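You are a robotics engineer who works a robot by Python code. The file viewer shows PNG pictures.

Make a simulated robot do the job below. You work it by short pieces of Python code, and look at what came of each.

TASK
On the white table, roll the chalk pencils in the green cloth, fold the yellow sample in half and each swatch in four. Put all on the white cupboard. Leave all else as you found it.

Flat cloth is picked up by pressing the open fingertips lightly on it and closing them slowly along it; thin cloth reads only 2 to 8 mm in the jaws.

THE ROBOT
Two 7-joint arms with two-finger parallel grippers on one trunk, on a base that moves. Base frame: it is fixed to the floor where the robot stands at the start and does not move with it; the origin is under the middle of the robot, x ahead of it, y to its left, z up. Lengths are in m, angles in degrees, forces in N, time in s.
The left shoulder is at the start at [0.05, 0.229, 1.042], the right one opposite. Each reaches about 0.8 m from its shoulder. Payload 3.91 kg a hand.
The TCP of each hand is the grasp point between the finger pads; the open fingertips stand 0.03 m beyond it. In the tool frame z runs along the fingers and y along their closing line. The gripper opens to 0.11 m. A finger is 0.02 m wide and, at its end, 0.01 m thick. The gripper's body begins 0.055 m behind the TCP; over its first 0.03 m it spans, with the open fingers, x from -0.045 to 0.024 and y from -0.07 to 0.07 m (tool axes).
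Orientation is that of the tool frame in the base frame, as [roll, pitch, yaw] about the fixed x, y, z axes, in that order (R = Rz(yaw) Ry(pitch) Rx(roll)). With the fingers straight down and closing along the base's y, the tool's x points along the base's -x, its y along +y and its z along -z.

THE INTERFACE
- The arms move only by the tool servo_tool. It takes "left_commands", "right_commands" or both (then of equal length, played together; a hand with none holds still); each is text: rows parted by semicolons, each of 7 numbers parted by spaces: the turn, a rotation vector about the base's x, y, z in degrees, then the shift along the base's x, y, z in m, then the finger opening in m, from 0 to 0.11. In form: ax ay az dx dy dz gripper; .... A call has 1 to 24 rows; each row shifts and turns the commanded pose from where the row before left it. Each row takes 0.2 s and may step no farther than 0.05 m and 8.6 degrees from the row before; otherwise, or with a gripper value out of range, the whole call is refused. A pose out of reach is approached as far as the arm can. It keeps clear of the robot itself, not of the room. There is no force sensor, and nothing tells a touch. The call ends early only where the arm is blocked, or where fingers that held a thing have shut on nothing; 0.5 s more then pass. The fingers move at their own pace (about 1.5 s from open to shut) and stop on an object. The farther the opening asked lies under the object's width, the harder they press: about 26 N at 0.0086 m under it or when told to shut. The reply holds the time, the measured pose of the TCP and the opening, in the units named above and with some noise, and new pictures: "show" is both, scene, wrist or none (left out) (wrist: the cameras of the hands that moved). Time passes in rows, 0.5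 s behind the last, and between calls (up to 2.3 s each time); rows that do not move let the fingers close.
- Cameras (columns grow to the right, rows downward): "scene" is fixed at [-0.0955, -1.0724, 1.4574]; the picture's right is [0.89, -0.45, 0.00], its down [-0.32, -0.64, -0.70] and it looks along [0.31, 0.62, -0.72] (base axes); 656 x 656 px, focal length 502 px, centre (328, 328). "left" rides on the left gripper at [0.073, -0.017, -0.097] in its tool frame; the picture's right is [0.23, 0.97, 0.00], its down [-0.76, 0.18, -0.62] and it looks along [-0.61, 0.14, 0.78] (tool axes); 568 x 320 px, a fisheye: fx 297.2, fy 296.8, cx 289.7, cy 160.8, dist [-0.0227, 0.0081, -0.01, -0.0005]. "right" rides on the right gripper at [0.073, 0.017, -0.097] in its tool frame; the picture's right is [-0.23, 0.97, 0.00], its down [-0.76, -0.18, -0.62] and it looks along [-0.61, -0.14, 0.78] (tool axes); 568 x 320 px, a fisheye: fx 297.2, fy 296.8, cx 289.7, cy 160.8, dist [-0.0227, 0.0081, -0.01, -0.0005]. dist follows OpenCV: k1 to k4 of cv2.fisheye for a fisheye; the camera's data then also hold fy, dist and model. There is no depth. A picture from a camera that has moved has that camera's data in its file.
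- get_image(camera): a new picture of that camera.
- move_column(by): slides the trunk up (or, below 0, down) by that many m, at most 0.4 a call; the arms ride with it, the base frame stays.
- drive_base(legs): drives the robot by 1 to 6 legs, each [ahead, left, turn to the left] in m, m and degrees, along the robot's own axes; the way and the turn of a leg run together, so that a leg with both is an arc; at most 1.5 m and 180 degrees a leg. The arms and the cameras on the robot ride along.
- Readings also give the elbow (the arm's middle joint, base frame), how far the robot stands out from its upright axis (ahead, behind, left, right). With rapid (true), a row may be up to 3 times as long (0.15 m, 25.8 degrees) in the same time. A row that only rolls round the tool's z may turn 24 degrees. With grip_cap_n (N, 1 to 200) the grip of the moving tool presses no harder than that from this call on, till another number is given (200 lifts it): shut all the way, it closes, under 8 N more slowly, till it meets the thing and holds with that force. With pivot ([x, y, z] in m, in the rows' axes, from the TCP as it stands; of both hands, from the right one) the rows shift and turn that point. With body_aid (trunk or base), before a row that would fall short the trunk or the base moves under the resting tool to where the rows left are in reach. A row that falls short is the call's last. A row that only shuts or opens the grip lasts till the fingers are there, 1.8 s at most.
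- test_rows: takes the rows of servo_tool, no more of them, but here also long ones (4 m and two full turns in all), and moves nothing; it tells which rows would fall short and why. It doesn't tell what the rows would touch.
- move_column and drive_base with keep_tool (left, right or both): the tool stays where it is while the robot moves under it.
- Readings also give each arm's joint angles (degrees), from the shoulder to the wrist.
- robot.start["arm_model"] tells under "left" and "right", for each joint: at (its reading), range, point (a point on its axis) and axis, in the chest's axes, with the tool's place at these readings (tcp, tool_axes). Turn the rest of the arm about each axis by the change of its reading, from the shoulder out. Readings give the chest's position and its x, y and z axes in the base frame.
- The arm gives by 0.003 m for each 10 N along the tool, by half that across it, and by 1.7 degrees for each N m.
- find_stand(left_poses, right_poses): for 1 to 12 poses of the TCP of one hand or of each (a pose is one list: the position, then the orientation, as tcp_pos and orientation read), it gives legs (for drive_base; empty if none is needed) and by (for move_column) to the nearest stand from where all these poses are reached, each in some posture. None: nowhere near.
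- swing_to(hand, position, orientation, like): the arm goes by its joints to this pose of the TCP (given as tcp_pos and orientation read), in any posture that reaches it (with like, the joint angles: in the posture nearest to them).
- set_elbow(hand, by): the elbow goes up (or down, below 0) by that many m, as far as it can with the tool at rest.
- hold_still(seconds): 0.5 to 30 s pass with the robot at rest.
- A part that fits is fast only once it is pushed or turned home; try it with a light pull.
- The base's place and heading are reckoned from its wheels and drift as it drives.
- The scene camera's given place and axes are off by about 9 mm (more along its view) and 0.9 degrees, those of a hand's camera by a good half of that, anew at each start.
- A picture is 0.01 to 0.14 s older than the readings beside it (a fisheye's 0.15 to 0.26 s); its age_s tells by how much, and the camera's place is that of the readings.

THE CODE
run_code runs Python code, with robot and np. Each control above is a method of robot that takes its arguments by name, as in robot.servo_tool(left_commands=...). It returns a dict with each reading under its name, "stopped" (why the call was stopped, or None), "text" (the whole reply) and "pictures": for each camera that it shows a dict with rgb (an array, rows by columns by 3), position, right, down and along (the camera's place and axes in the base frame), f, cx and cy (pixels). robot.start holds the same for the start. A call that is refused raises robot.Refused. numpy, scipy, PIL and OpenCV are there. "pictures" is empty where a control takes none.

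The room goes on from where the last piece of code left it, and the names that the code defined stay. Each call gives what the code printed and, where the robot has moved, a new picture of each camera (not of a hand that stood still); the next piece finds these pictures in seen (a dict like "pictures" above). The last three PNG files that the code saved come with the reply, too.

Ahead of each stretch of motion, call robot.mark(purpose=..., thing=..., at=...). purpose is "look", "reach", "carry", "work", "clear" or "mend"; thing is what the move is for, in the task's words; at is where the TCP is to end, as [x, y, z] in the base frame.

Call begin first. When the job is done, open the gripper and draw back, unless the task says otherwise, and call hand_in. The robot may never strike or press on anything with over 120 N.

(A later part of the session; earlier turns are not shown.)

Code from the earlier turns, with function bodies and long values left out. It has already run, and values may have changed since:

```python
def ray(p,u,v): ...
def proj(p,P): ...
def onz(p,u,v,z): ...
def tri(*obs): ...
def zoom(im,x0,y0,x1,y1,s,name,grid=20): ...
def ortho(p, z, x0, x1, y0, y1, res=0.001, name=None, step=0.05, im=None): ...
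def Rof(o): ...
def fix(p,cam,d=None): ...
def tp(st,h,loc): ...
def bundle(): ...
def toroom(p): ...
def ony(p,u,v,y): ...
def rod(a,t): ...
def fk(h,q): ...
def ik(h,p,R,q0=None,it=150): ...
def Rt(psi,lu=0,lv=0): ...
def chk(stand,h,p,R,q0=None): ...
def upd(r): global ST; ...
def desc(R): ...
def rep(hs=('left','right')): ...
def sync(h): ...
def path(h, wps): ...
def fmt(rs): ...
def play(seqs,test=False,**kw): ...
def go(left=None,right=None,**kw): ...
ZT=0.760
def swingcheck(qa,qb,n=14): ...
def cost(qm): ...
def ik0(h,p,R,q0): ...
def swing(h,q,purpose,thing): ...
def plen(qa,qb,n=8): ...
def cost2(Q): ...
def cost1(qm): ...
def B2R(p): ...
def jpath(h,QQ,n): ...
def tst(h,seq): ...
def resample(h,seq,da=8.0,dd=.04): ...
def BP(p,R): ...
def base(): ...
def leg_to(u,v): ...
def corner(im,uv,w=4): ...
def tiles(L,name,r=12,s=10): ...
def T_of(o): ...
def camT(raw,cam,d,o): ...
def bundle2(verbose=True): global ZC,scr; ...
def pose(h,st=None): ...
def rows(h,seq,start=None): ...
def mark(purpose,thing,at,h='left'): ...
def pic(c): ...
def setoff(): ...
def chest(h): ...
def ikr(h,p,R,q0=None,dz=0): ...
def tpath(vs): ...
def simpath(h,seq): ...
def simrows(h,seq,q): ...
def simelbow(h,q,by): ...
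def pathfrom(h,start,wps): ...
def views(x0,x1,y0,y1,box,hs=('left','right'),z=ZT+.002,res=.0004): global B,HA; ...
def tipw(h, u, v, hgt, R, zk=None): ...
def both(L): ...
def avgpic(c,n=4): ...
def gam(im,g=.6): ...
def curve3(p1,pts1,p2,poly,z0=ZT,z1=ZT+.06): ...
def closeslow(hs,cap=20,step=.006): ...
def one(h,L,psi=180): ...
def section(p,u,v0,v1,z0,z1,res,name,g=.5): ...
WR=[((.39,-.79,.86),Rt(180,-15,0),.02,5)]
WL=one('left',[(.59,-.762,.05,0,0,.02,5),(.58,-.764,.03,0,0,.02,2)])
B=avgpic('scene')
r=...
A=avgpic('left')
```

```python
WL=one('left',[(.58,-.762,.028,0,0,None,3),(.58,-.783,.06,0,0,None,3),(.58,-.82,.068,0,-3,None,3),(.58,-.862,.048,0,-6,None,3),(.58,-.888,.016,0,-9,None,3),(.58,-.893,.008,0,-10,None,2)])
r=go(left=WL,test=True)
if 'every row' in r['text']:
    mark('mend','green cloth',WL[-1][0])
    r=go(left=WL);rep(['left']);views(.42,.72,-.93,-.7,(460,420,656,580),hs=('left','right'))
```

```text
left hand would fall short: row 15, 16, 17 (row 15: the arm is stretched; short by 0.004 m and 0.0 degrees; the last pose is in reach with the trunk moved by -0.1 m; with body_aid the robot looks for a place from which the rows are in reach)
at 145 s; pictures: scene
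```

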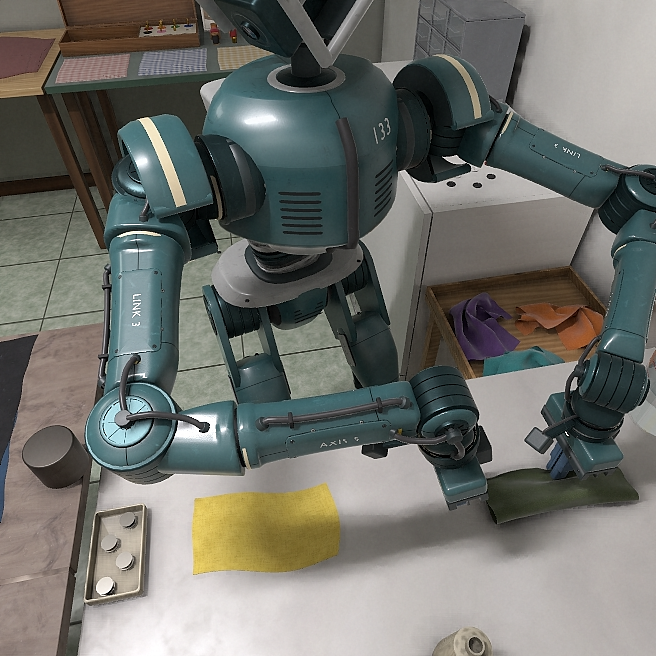

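```python
D=.08
WL=one('left',[(.58,-.755,.006,0,0,None,2),(.58,-.76+D,.006,0,0,None,7)])
mark('mend','green cloth',WL[-1][0])
r=go(left=WL,right=[((.39,-.72,.86),Rt(180),None,9)]);rep(['left'])
B=pic('scene');ortho(B,ZT+.006,.42,.72,-.86,-.6,.0004,'a.png',.02);
```

```text
left [ 0.5803 -0.6799  0.7983] [-179.9   -0.1   -0. ] w 0.0015 q [75.6, 48.6, -97.6, 108.9, -105.4, 76.0, -44.4] elbow [ 0.79 -0.47  1.06] off cmd [0.3 0.1 0.1]
at 147 s; pictures: scene, right, left, a.png
```

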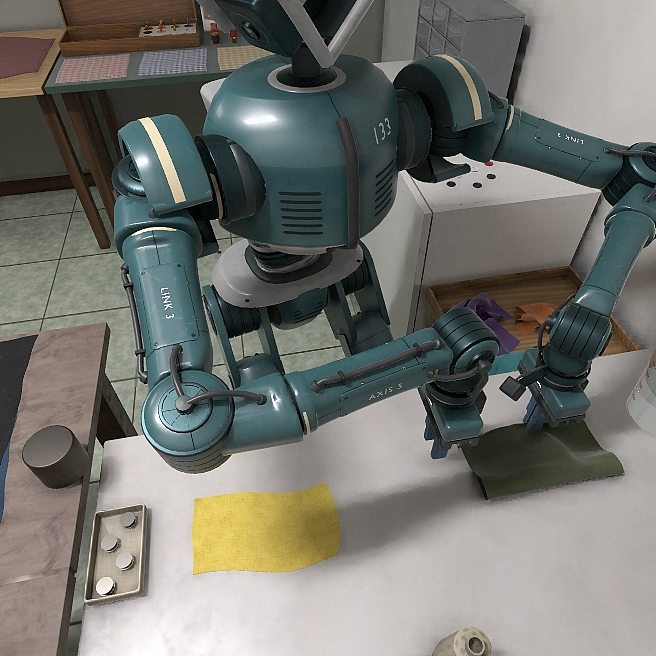

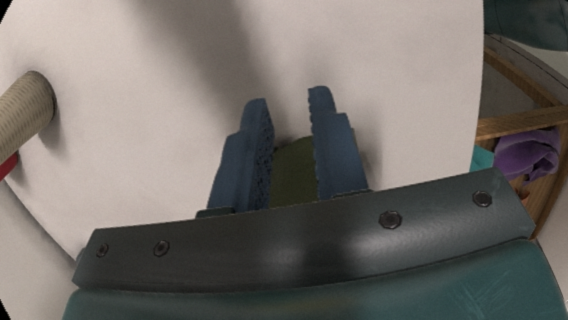

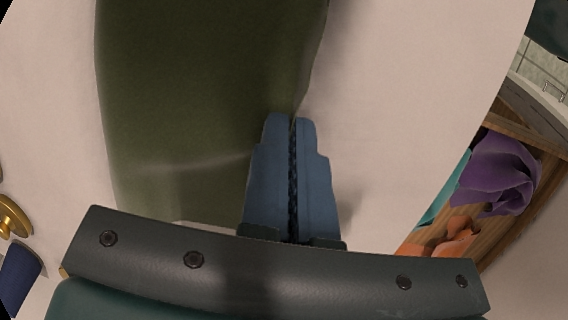

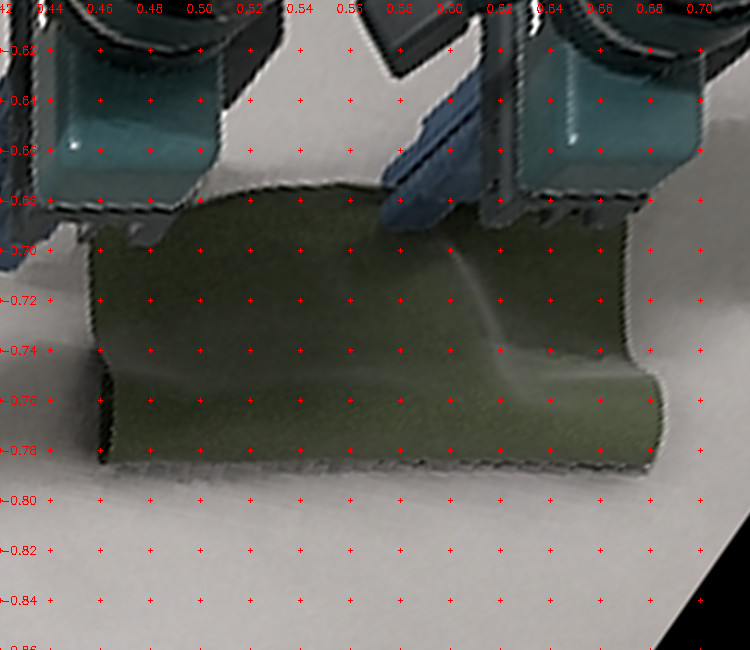

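```python
WR=[((.395,-.782,.82),Rt(180,-55,0),.09,9)]
r=go(right=WR,test=True)
if 'every row' in r['text']:
    mark('look','green cloth roll',WR[-1][0],'right')
    r=go(right=WR);rep()
    A_=avgpic('right',10);section(A_,.458,-.81,-.68,.75,.825,.00012,'a.png',.4)
    B=avgpic('scene');zoom(gam(B['rgb']),450,400,640,520,6,'b.png',10)
```

```text
every row is in reach
left [ 0.5804 -0.68    0.7984] [-179.9   -0.1   -0. ] w 0.0015 q [75.6, 48.6, -97.6, 108.9, -105.4, 76.0, -44.4] elbow [ 0.79 -0.47  1.06] off cmd [ 0.4 -0.   0.2]
right [ 0.3944 -0.7825  0.8208] [179.8 -54.9   0.1] w 0.0901 q [50.7, 39.6, -76.1, 102.6, 77.0, -31.6, -22.7] elbow [-0.04 -0.72  0.97] off cmd [-0.6 -0.5  0.8]
at 149 s; pictures: scene, right, a.png, b.png
```

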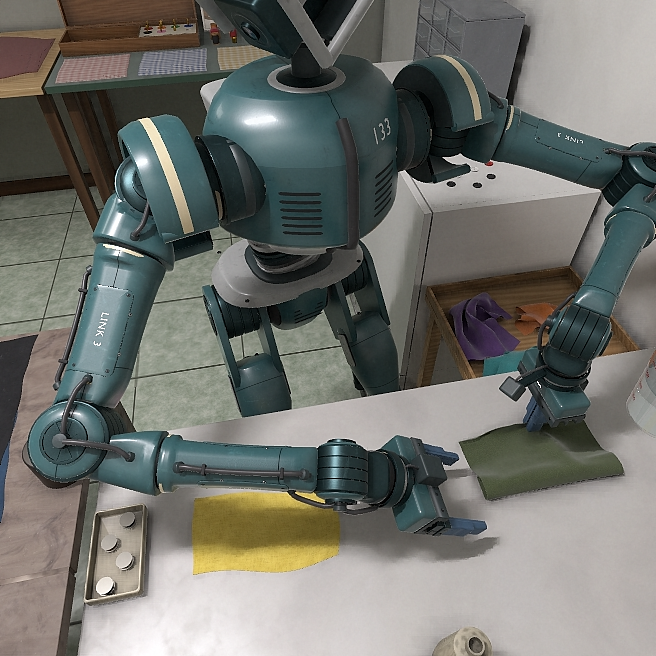

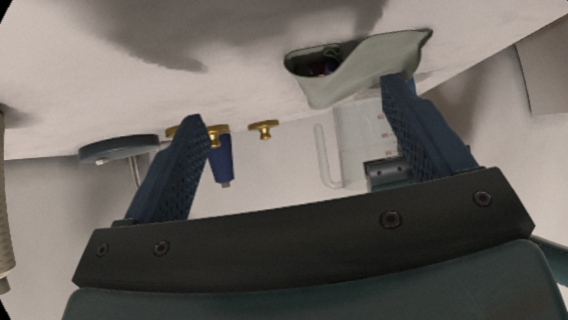

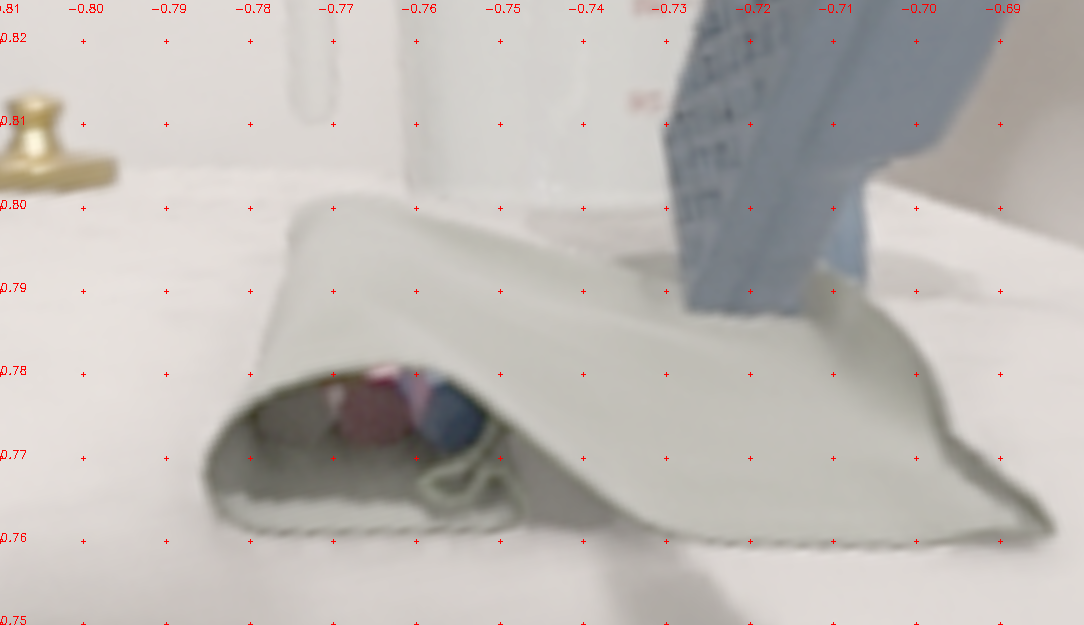

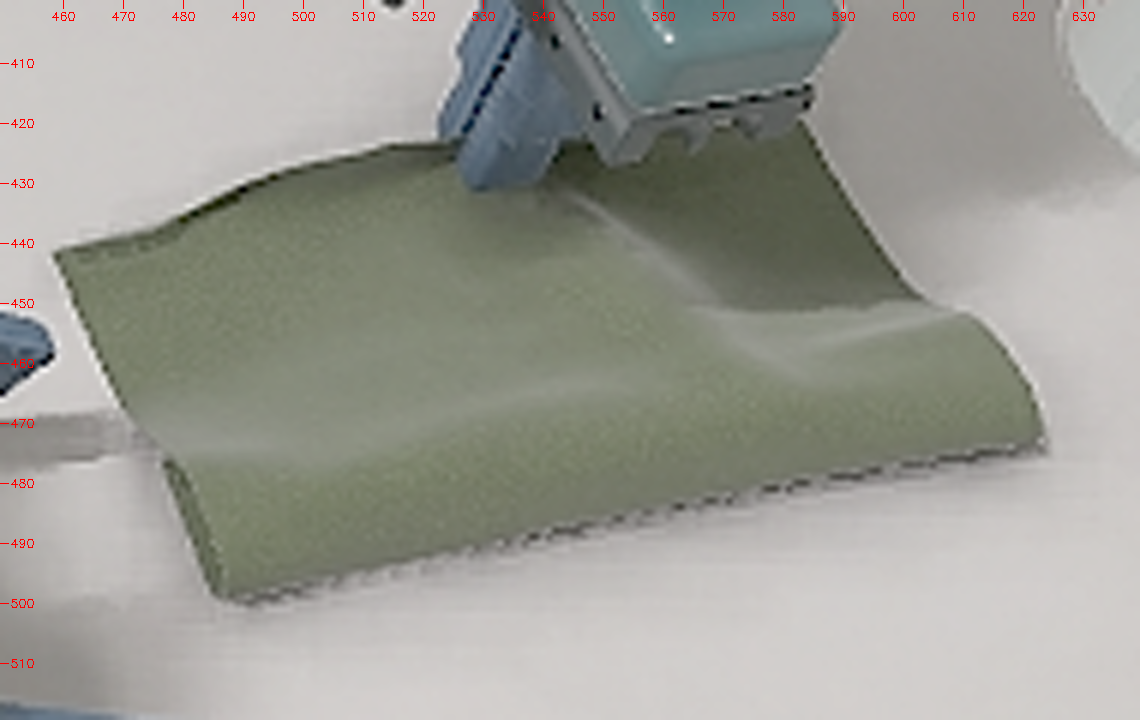

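```python
WL=one('left',[(.58,-.685,.035,0,0,None,3),(.578,-.715,.082,0,0,None,3),(.576,-.775,.105,0,4,None,3),(.574,-.838,.08,0,8,None,3),(.572,-.882,.03,0,12,None,3),(.572,-.897,.009,0,14,None,3)])
WR=[((.39,-.75,.85),Rt(180,-20,0),.03,8)]
r=go(left=WL,right=WR,test=True)
if 'every row' in r['text']:
    mark('mend','green cloth',WL[-1][0])
    r=go(left=WL,right=WR);rep(['left']);views(.42,.72,-.93,-.68,(450,410,656,590),hs=('left','right'))
```

```text
every row is in reach
left [ 0.5725 -0.8899  0.8005] [-179.8    0.1   14.1] w 0.0015 q [76.7, 22.0, -92.9, 63.4, -104.2, 64.8, -62.6] elbow [ 0.69 -0.58  1.05] off cmd [ 0.5 -0.1  0.2]
at 153 s; pictures: scene, right, left, a.png, b.png, c.png
```

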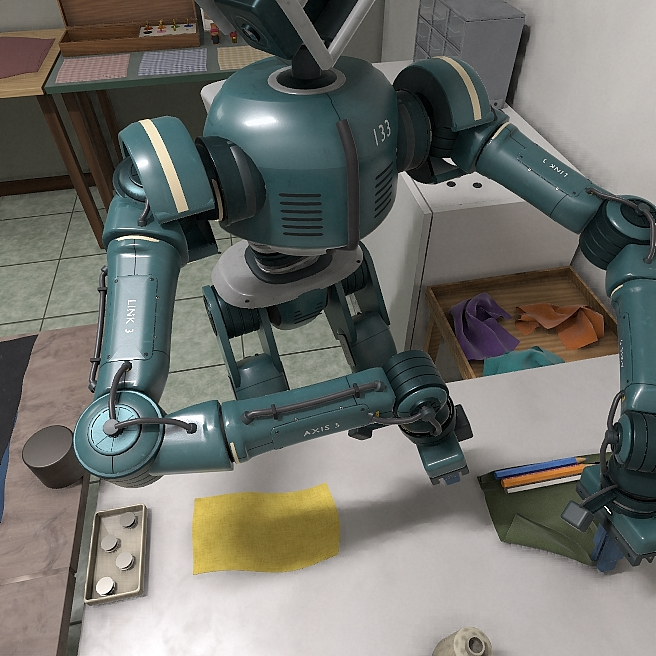

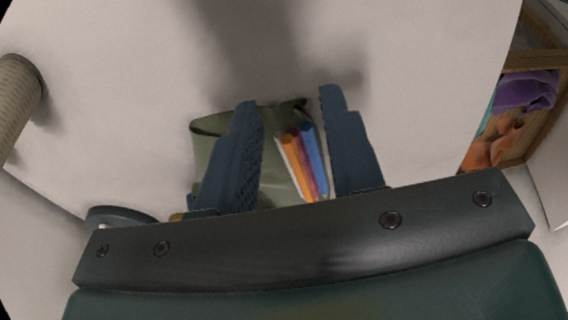

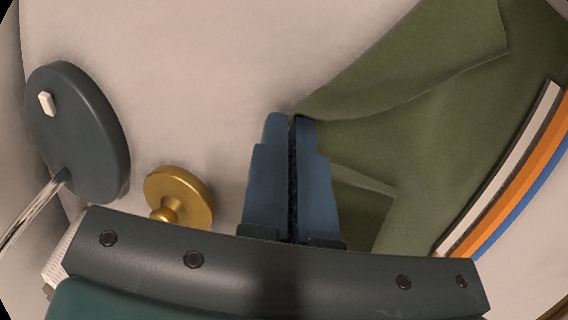

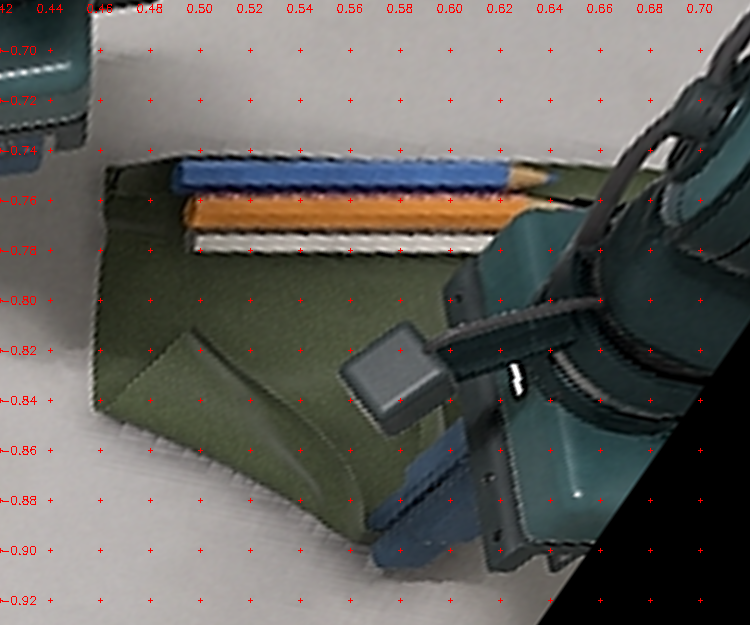

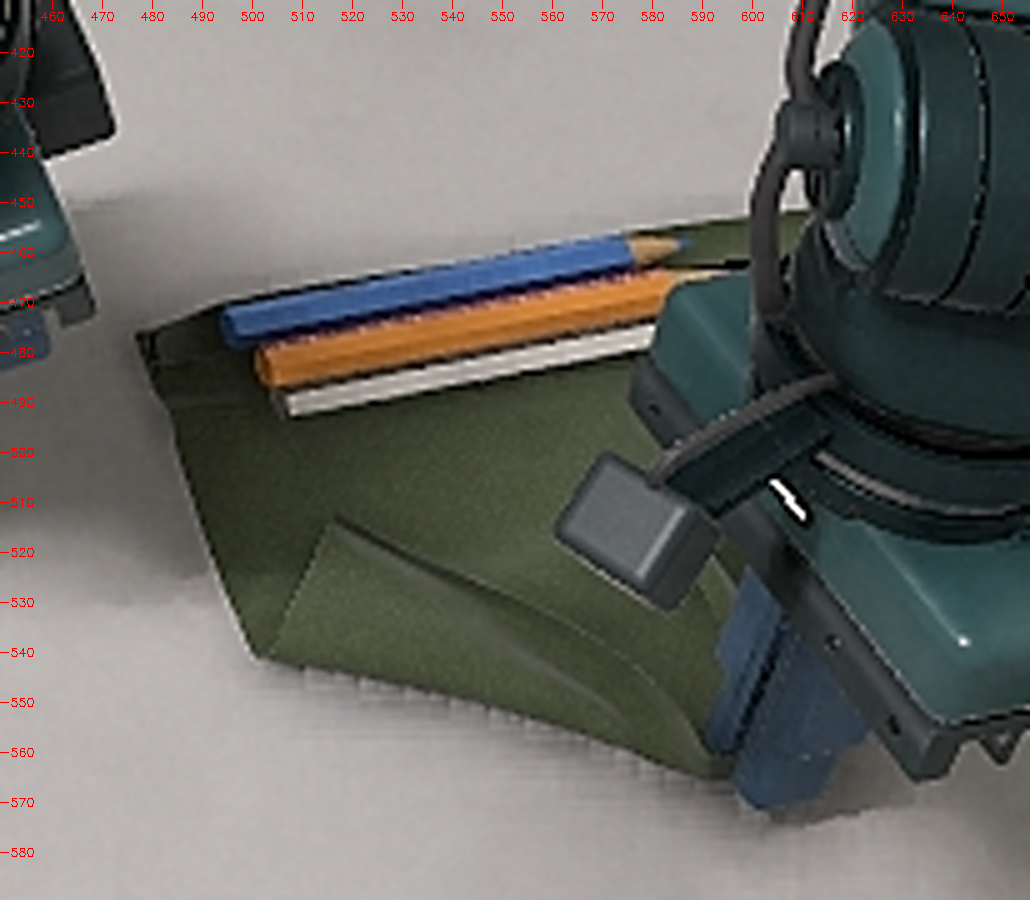

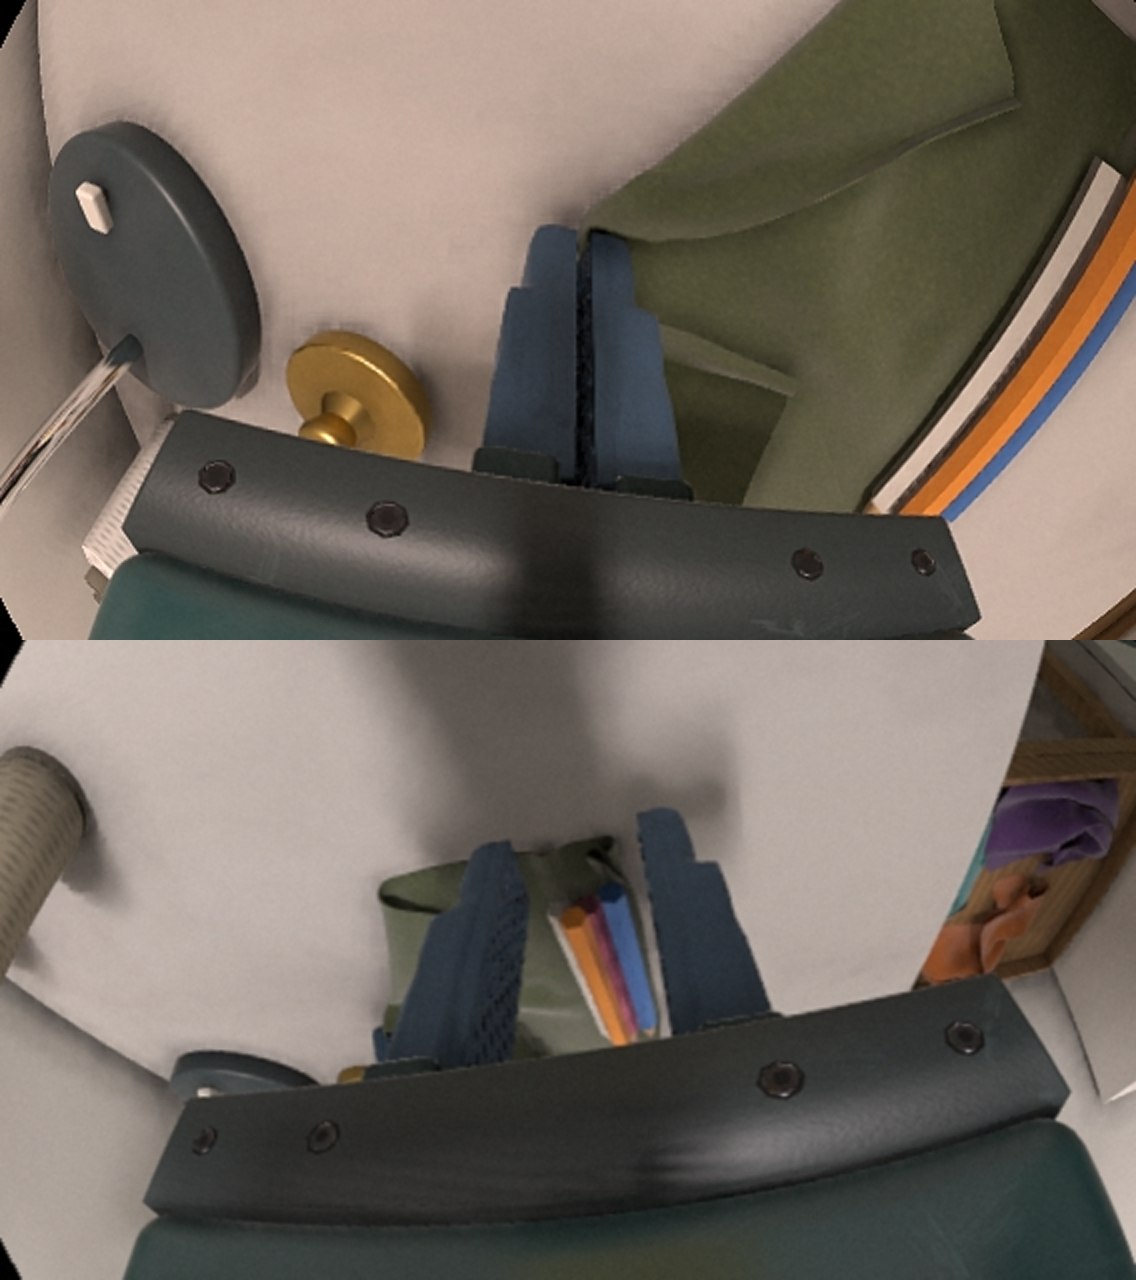

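```python
WL=one('left',[(.572,-.897,.009,0,14,.012,1)]);r=go(left=WL)
WL=one('left',[(.575,-.893,.04,0,12,None,3),(.667,-.75,.04,0,0,.02,8)])
WR=one('right',[(.45,-.75,.045,0,0,.02,7),(.474,-.75,.04,0,0,.02,4)])
r=go(left=WL,right=WR,test=True)
if 'every row' in r['text']:
    mark('mend','green cloth',WL[-1][0])
    r=go(left=WL,right=WR);rep()
    A=avgpic('left',8);A_=avgpic('right',8);B=avgpic('scene',8)
    zoom(gam(A['rgb'],.5),200,0,400,170,6,'a.png',10);zoom(gam(A_['rgb'],.5),200,20,400,190,6,'b.png',10);zoom(gam(B['rgb']),450,420,656,580,6,'c.png',10)
```

```text
every row is in reach
left [ 0.6672 -0.7498  0.8329] [180.    0.1   0.1] w 0.0205 q [79.9, 47.4, -93.1, 88.3, -96.6, 79.1, -65.7] elbow [ 0.78 -0.48  1.08] off cmd [0.2 0.2 0.7]
right [ 0.474  -0.7499  0.829 ] [179.9   0.    0.2] w 0.0198 q [74.0, 0.1, -88.1, 74.6, 73.9, -87.5, 2.1] elbow [ 0.18 -0.75  1.04] off cmd [0.  0.1 0.5]
at 157 s; pictures: scene, right, left, a.png, b.png, c.png
```

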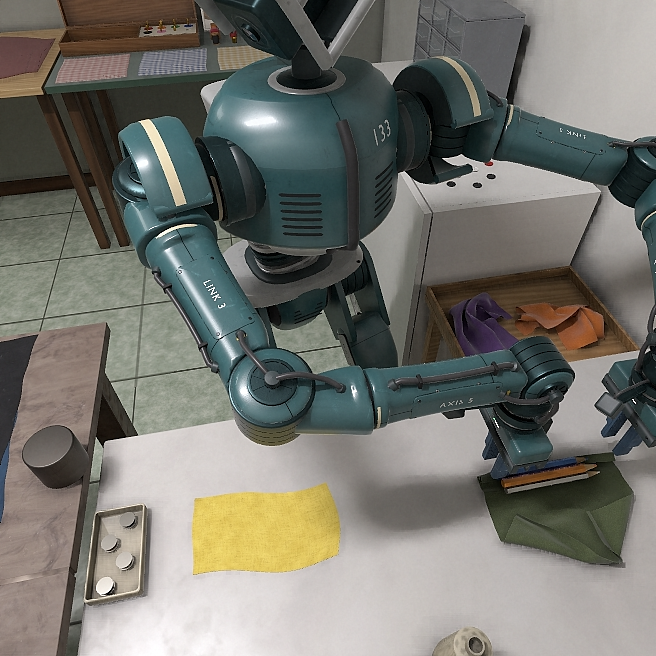

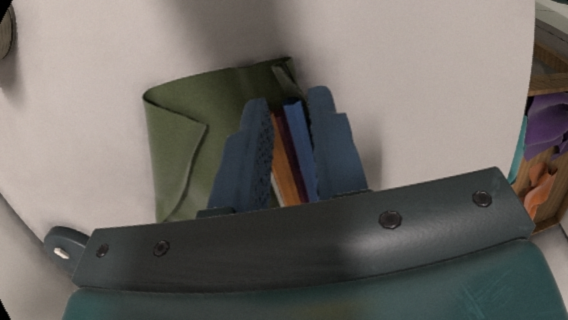

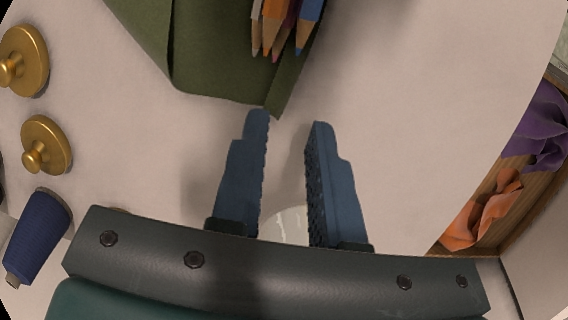

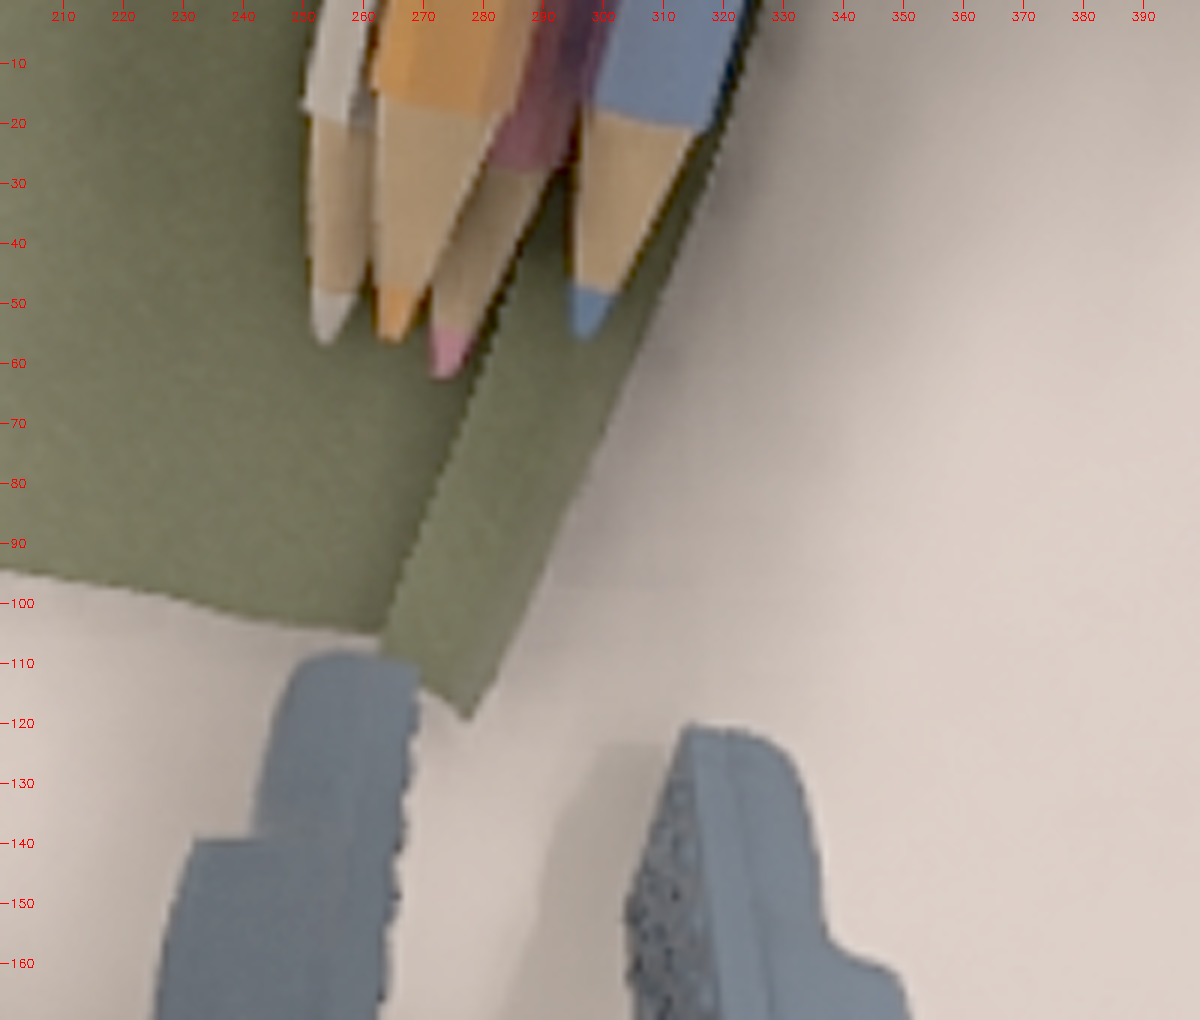

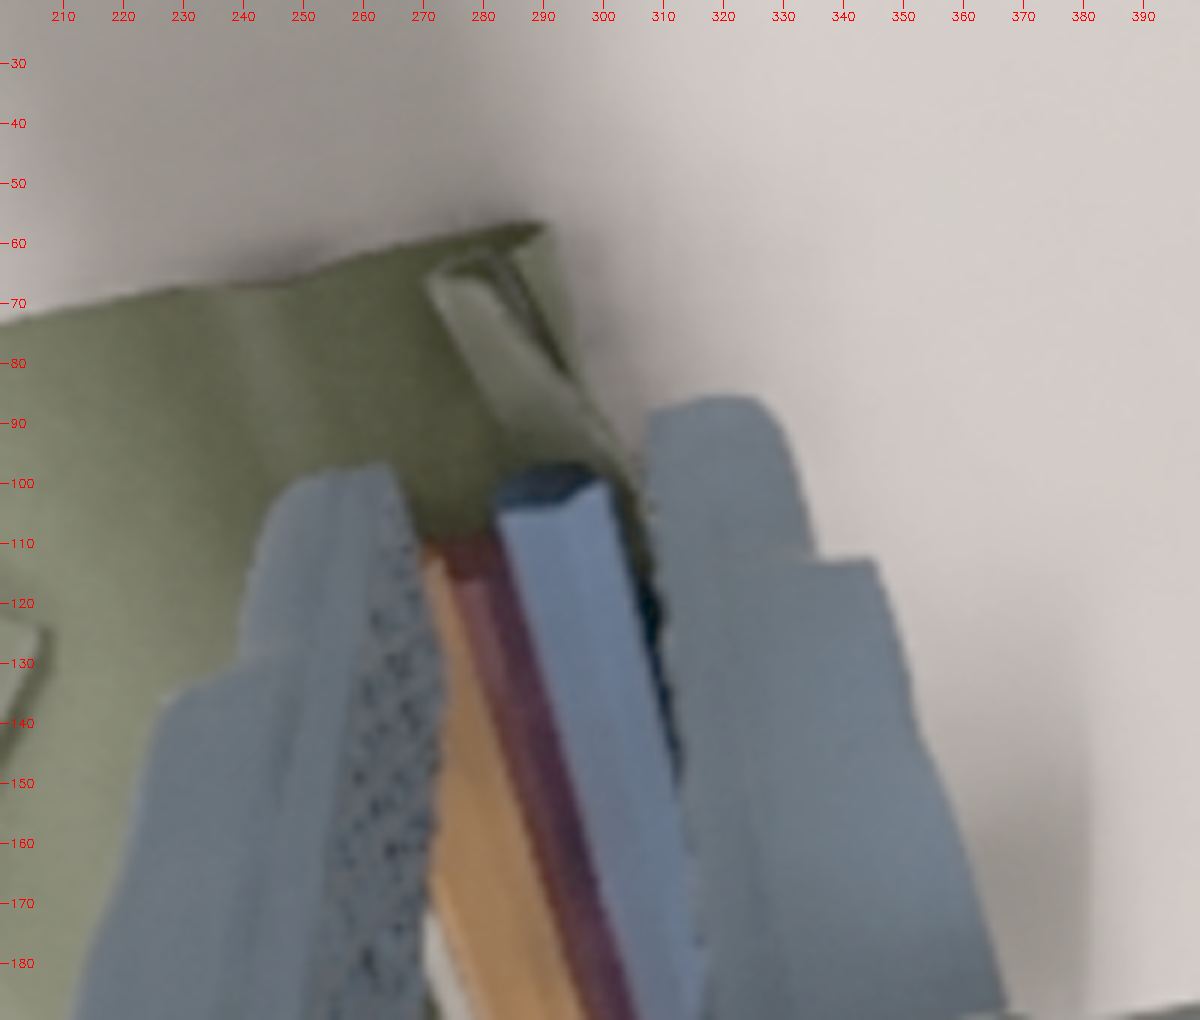

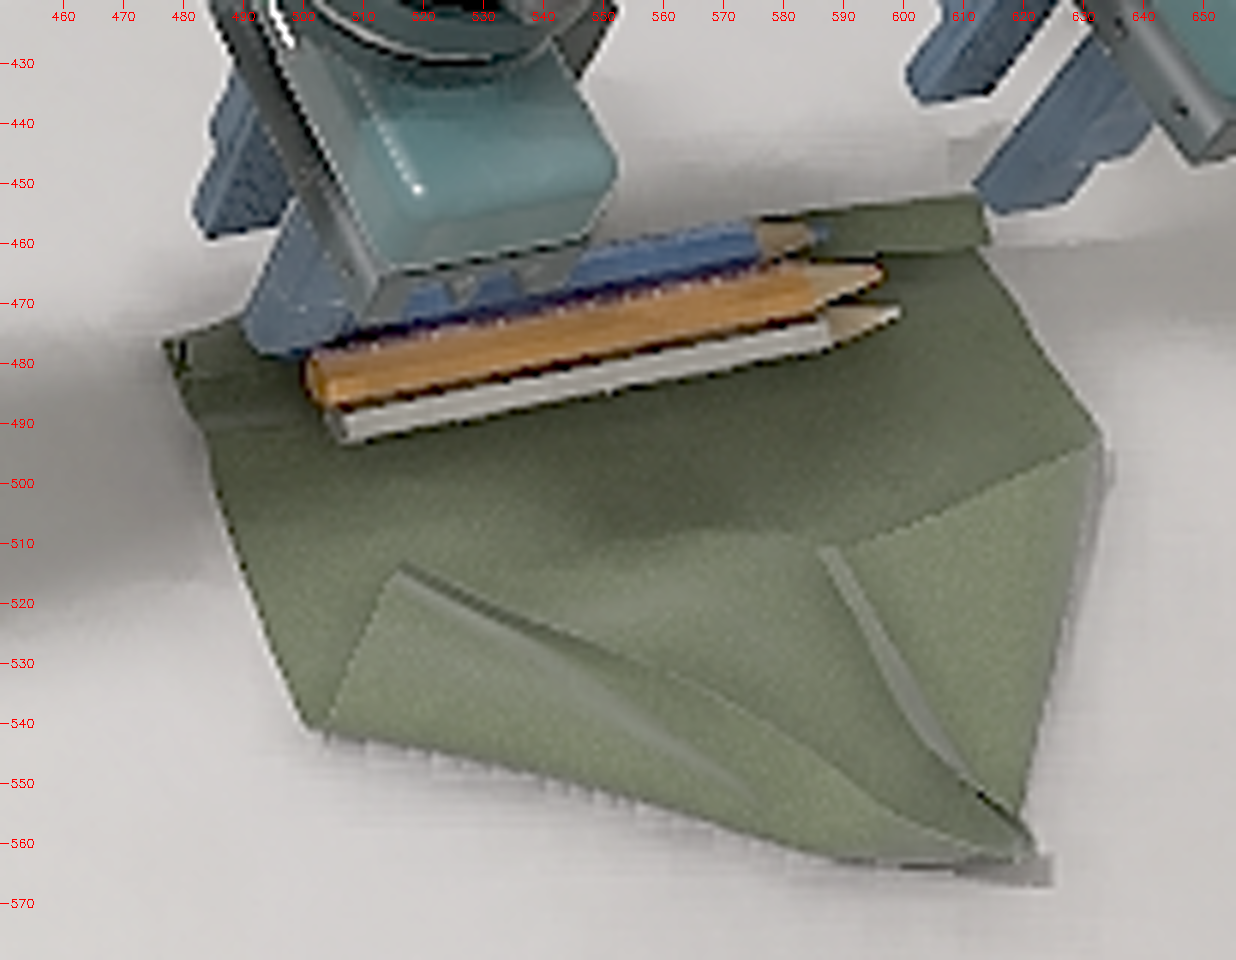

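```python
print('L corner',tri((A,277,119.5),(B,612,451.5)))
print('L fold',tri((A,262.5,107.5),(B,614.5,460)))
print('blue tip',tri((A,296.5,56),(B,587.5,458)),'white',tri((A,253.5,57),(B,599.5,471.3)))
print('R rear fold',tri((A_,290.5,57),(B,476.7,476.5)))
print('R fwd fold',tri((A_,270.5,66),(B,481,482.5)))
print('R corner',tri((A_,281,62),(B,480.5,476)))
print('R ear',tri((A_,207.5,124.5),(B,516.3,513.5)),'L ear',onz(B,586,510.5,ZT+.012))
```

```text
L corner (array([ 0.6782, -0.7536,  0.7736]), [0.00031957442254160716, 0.0003195744225415859])
L fold (array([ 0.6776, -0.764 ,  0.7659]), [0.0010376166935217518, 0.0010376166935216547])
blue tip (array([ 0.6404, -0.7516,  0.7642]), [0.0010702606828481836, 0.0010702606828481038]) white (array([ 0.6466, -0.7755,  0.7635]), [0.0009220263144268675, 0.0009220263144269004])
R rear fold (array([ 0.4615, -0.7468,  0.7615]), [0.001298638467371591, 0.0012986384673715663])
R fwd fold (array([ 0.4627, -0.7589,  0.7652]), [0.0010771878334092436, 0.0010771878334092358])
R corner (array([ 0.4614, -0.7519,  0.7719]), [0.0029690158458263497, 0.0029690158458263835])
R ear (array([ 0.4946, -0.8119,  0.7609]), [0.001711208050708023, 0.0017112080507078265]) L ear [ 0.5899 -0.8304  0.772 ]
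at 157 s; pictures: none, as the robot has not moved
```

```python
r=go(left=one('left',[(.667,-.759,.007,0,0,None,5)]),right=one('right',[(.472,-.755,.007,0,0,None,5)]));rep()
r=closeslow(['left','right']);rep()
A=avgpic('left',6);A_=avgpic('right',6)
zoom(gam(A['rgb'],.5),200,0,400,170,6,'a.png',10);zoom(gam(A_['rgb'],.5),200,20,400,190,6,'b.png',10)
```

```text
left [ 0.6675 -0.7581  0.7996] [179.9   0.1   0.1] w 0.0205 q [76.4, 44.5, -94.0, 83.4, -98.3, 75.4, -67.2] elbow [ 0.77 -0.49  1.07] off cmd [0.5 0.9 0.4]
right [ 0.472  -0.7542  0.796 ] [179.9   0.    0.2] w 0.0198 q [71.5, -0.2, -90.9, 71.5, 72.4, -83.5, 0.3] elbow [ 0.18 -0.75  1.02] off cmd [0.  0.8 0.5]
left [ 0.6675 -0.7581  0.7997] [179.9   0.1   0.1] w 0.0019 q [76.4, 44.5, -94.0, 83.4, -98.3, 75.3, -67.2] elbow [ 0.77 -0.49  1.07] off cmd [0.5 0.9 0.5]
right [ 0.4719 -0.7548  0.7966] [179.9  -0.1   0.2] w 0.0015 q [71.5, -0.2, -90.8, 71.4, 72.5, -83.5, 0.2] elbow [ 0.18 -0.75  1.02] off cmd [-0.1  0.2  1.1]
at 160 s; pictures: scene, right, left, a.png, b.png
```

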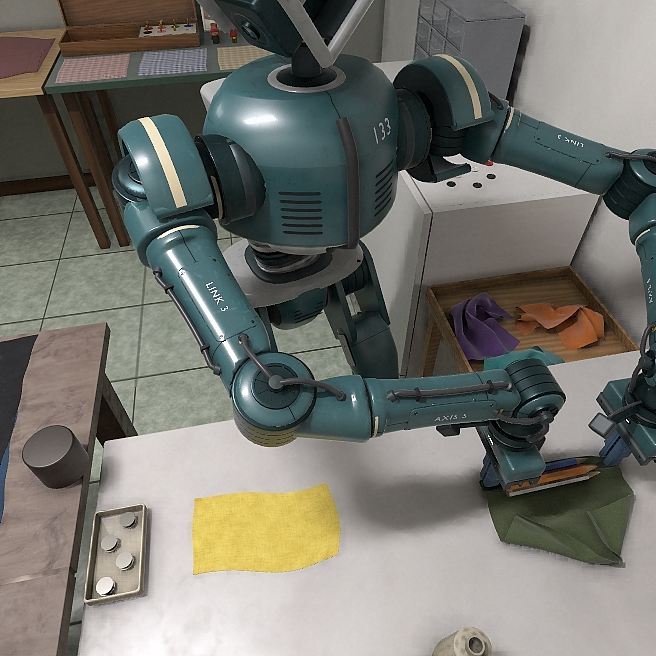

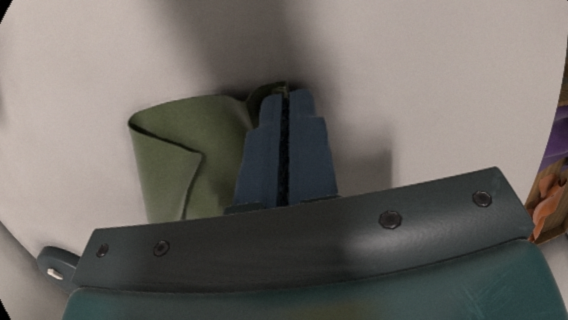

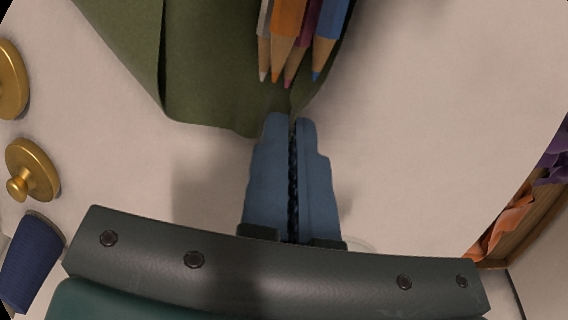

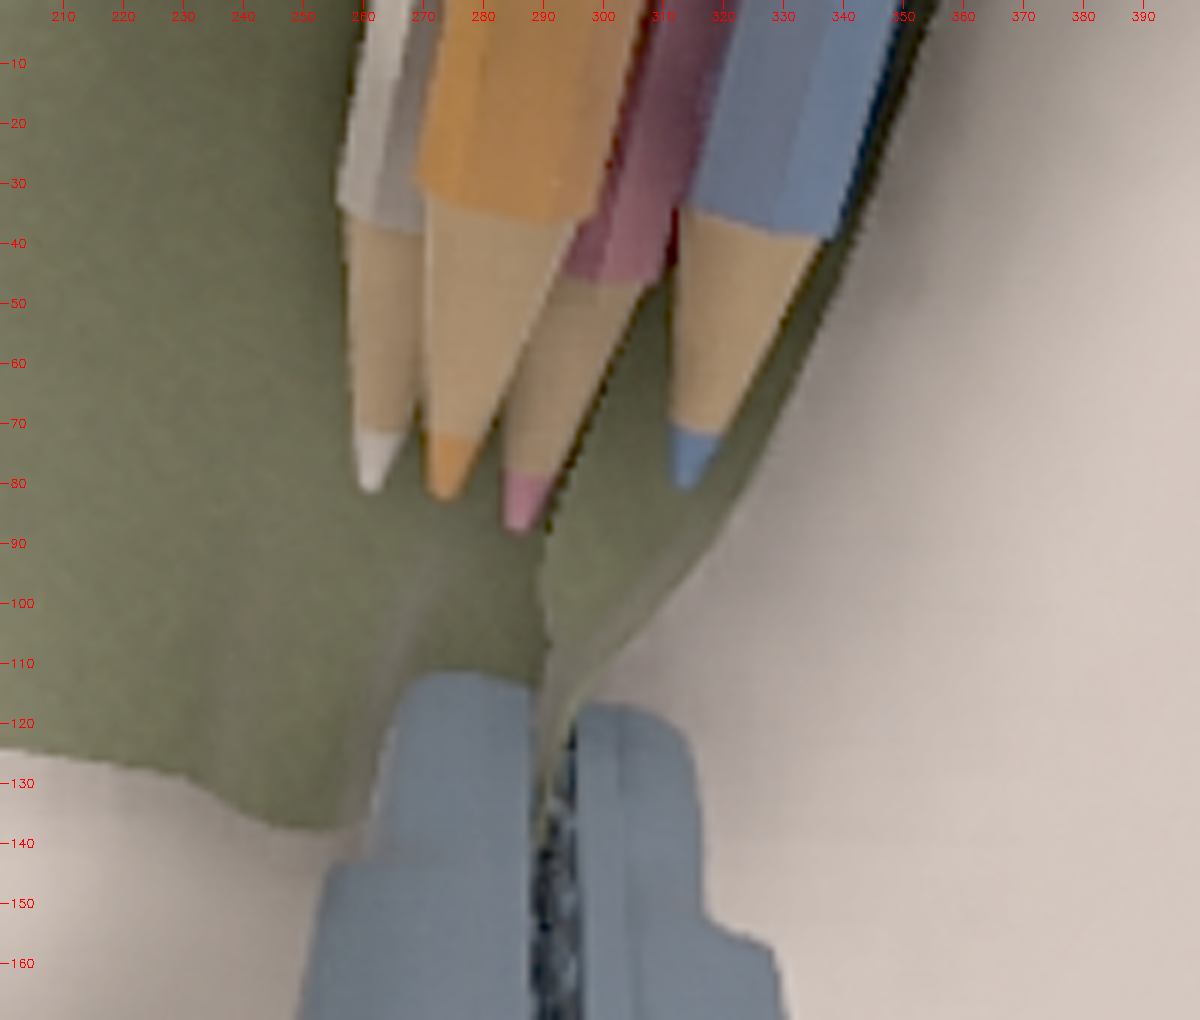

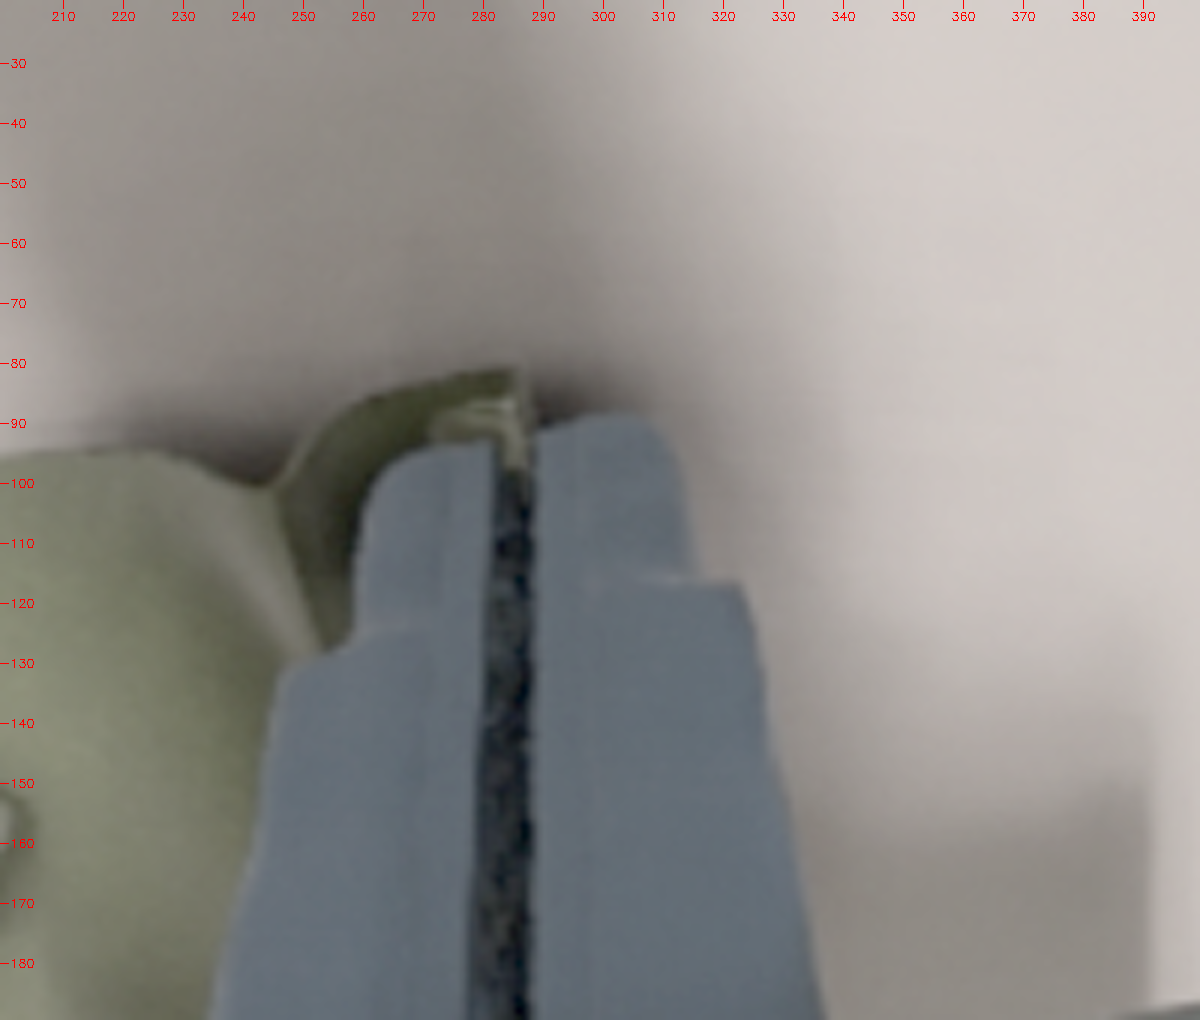

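```python
uL,uR=.668,.471
W=both([(-.742,.014,0,None,3),(-.715,.02,0,None,4),(-.66,.024,0,None,7)])
mark('mend','green cloth',W['left'][-1][0])
r=go(**W);rep();views(.42,.72,-.88,-.62,(440,380,650,550))
```

```text
left [ 0.6679 -0.6596  0.8165] [180.   -0.2  -0.2] w 0.0019 q [76.0, 61.4, -94.5, 107.9, -101.9, 76.4, -59.2] elbow [ 0.81 -0.41  1.08] off cmd [-0.1  0.4  0.3]
right [ 0.4711 -0.6598  0.8129] [179.9   0.3   0.1] w 0.0015 q [70.0, -1.5, -91.5, 87.8, 70.0, -88.7, 17.4] elbow [ 0.19 -0.74  1.02] off cmd [0.1 0.2 0.4]
at 163 s; pictures: scene, right, left, a.png, b.png, c.png
```

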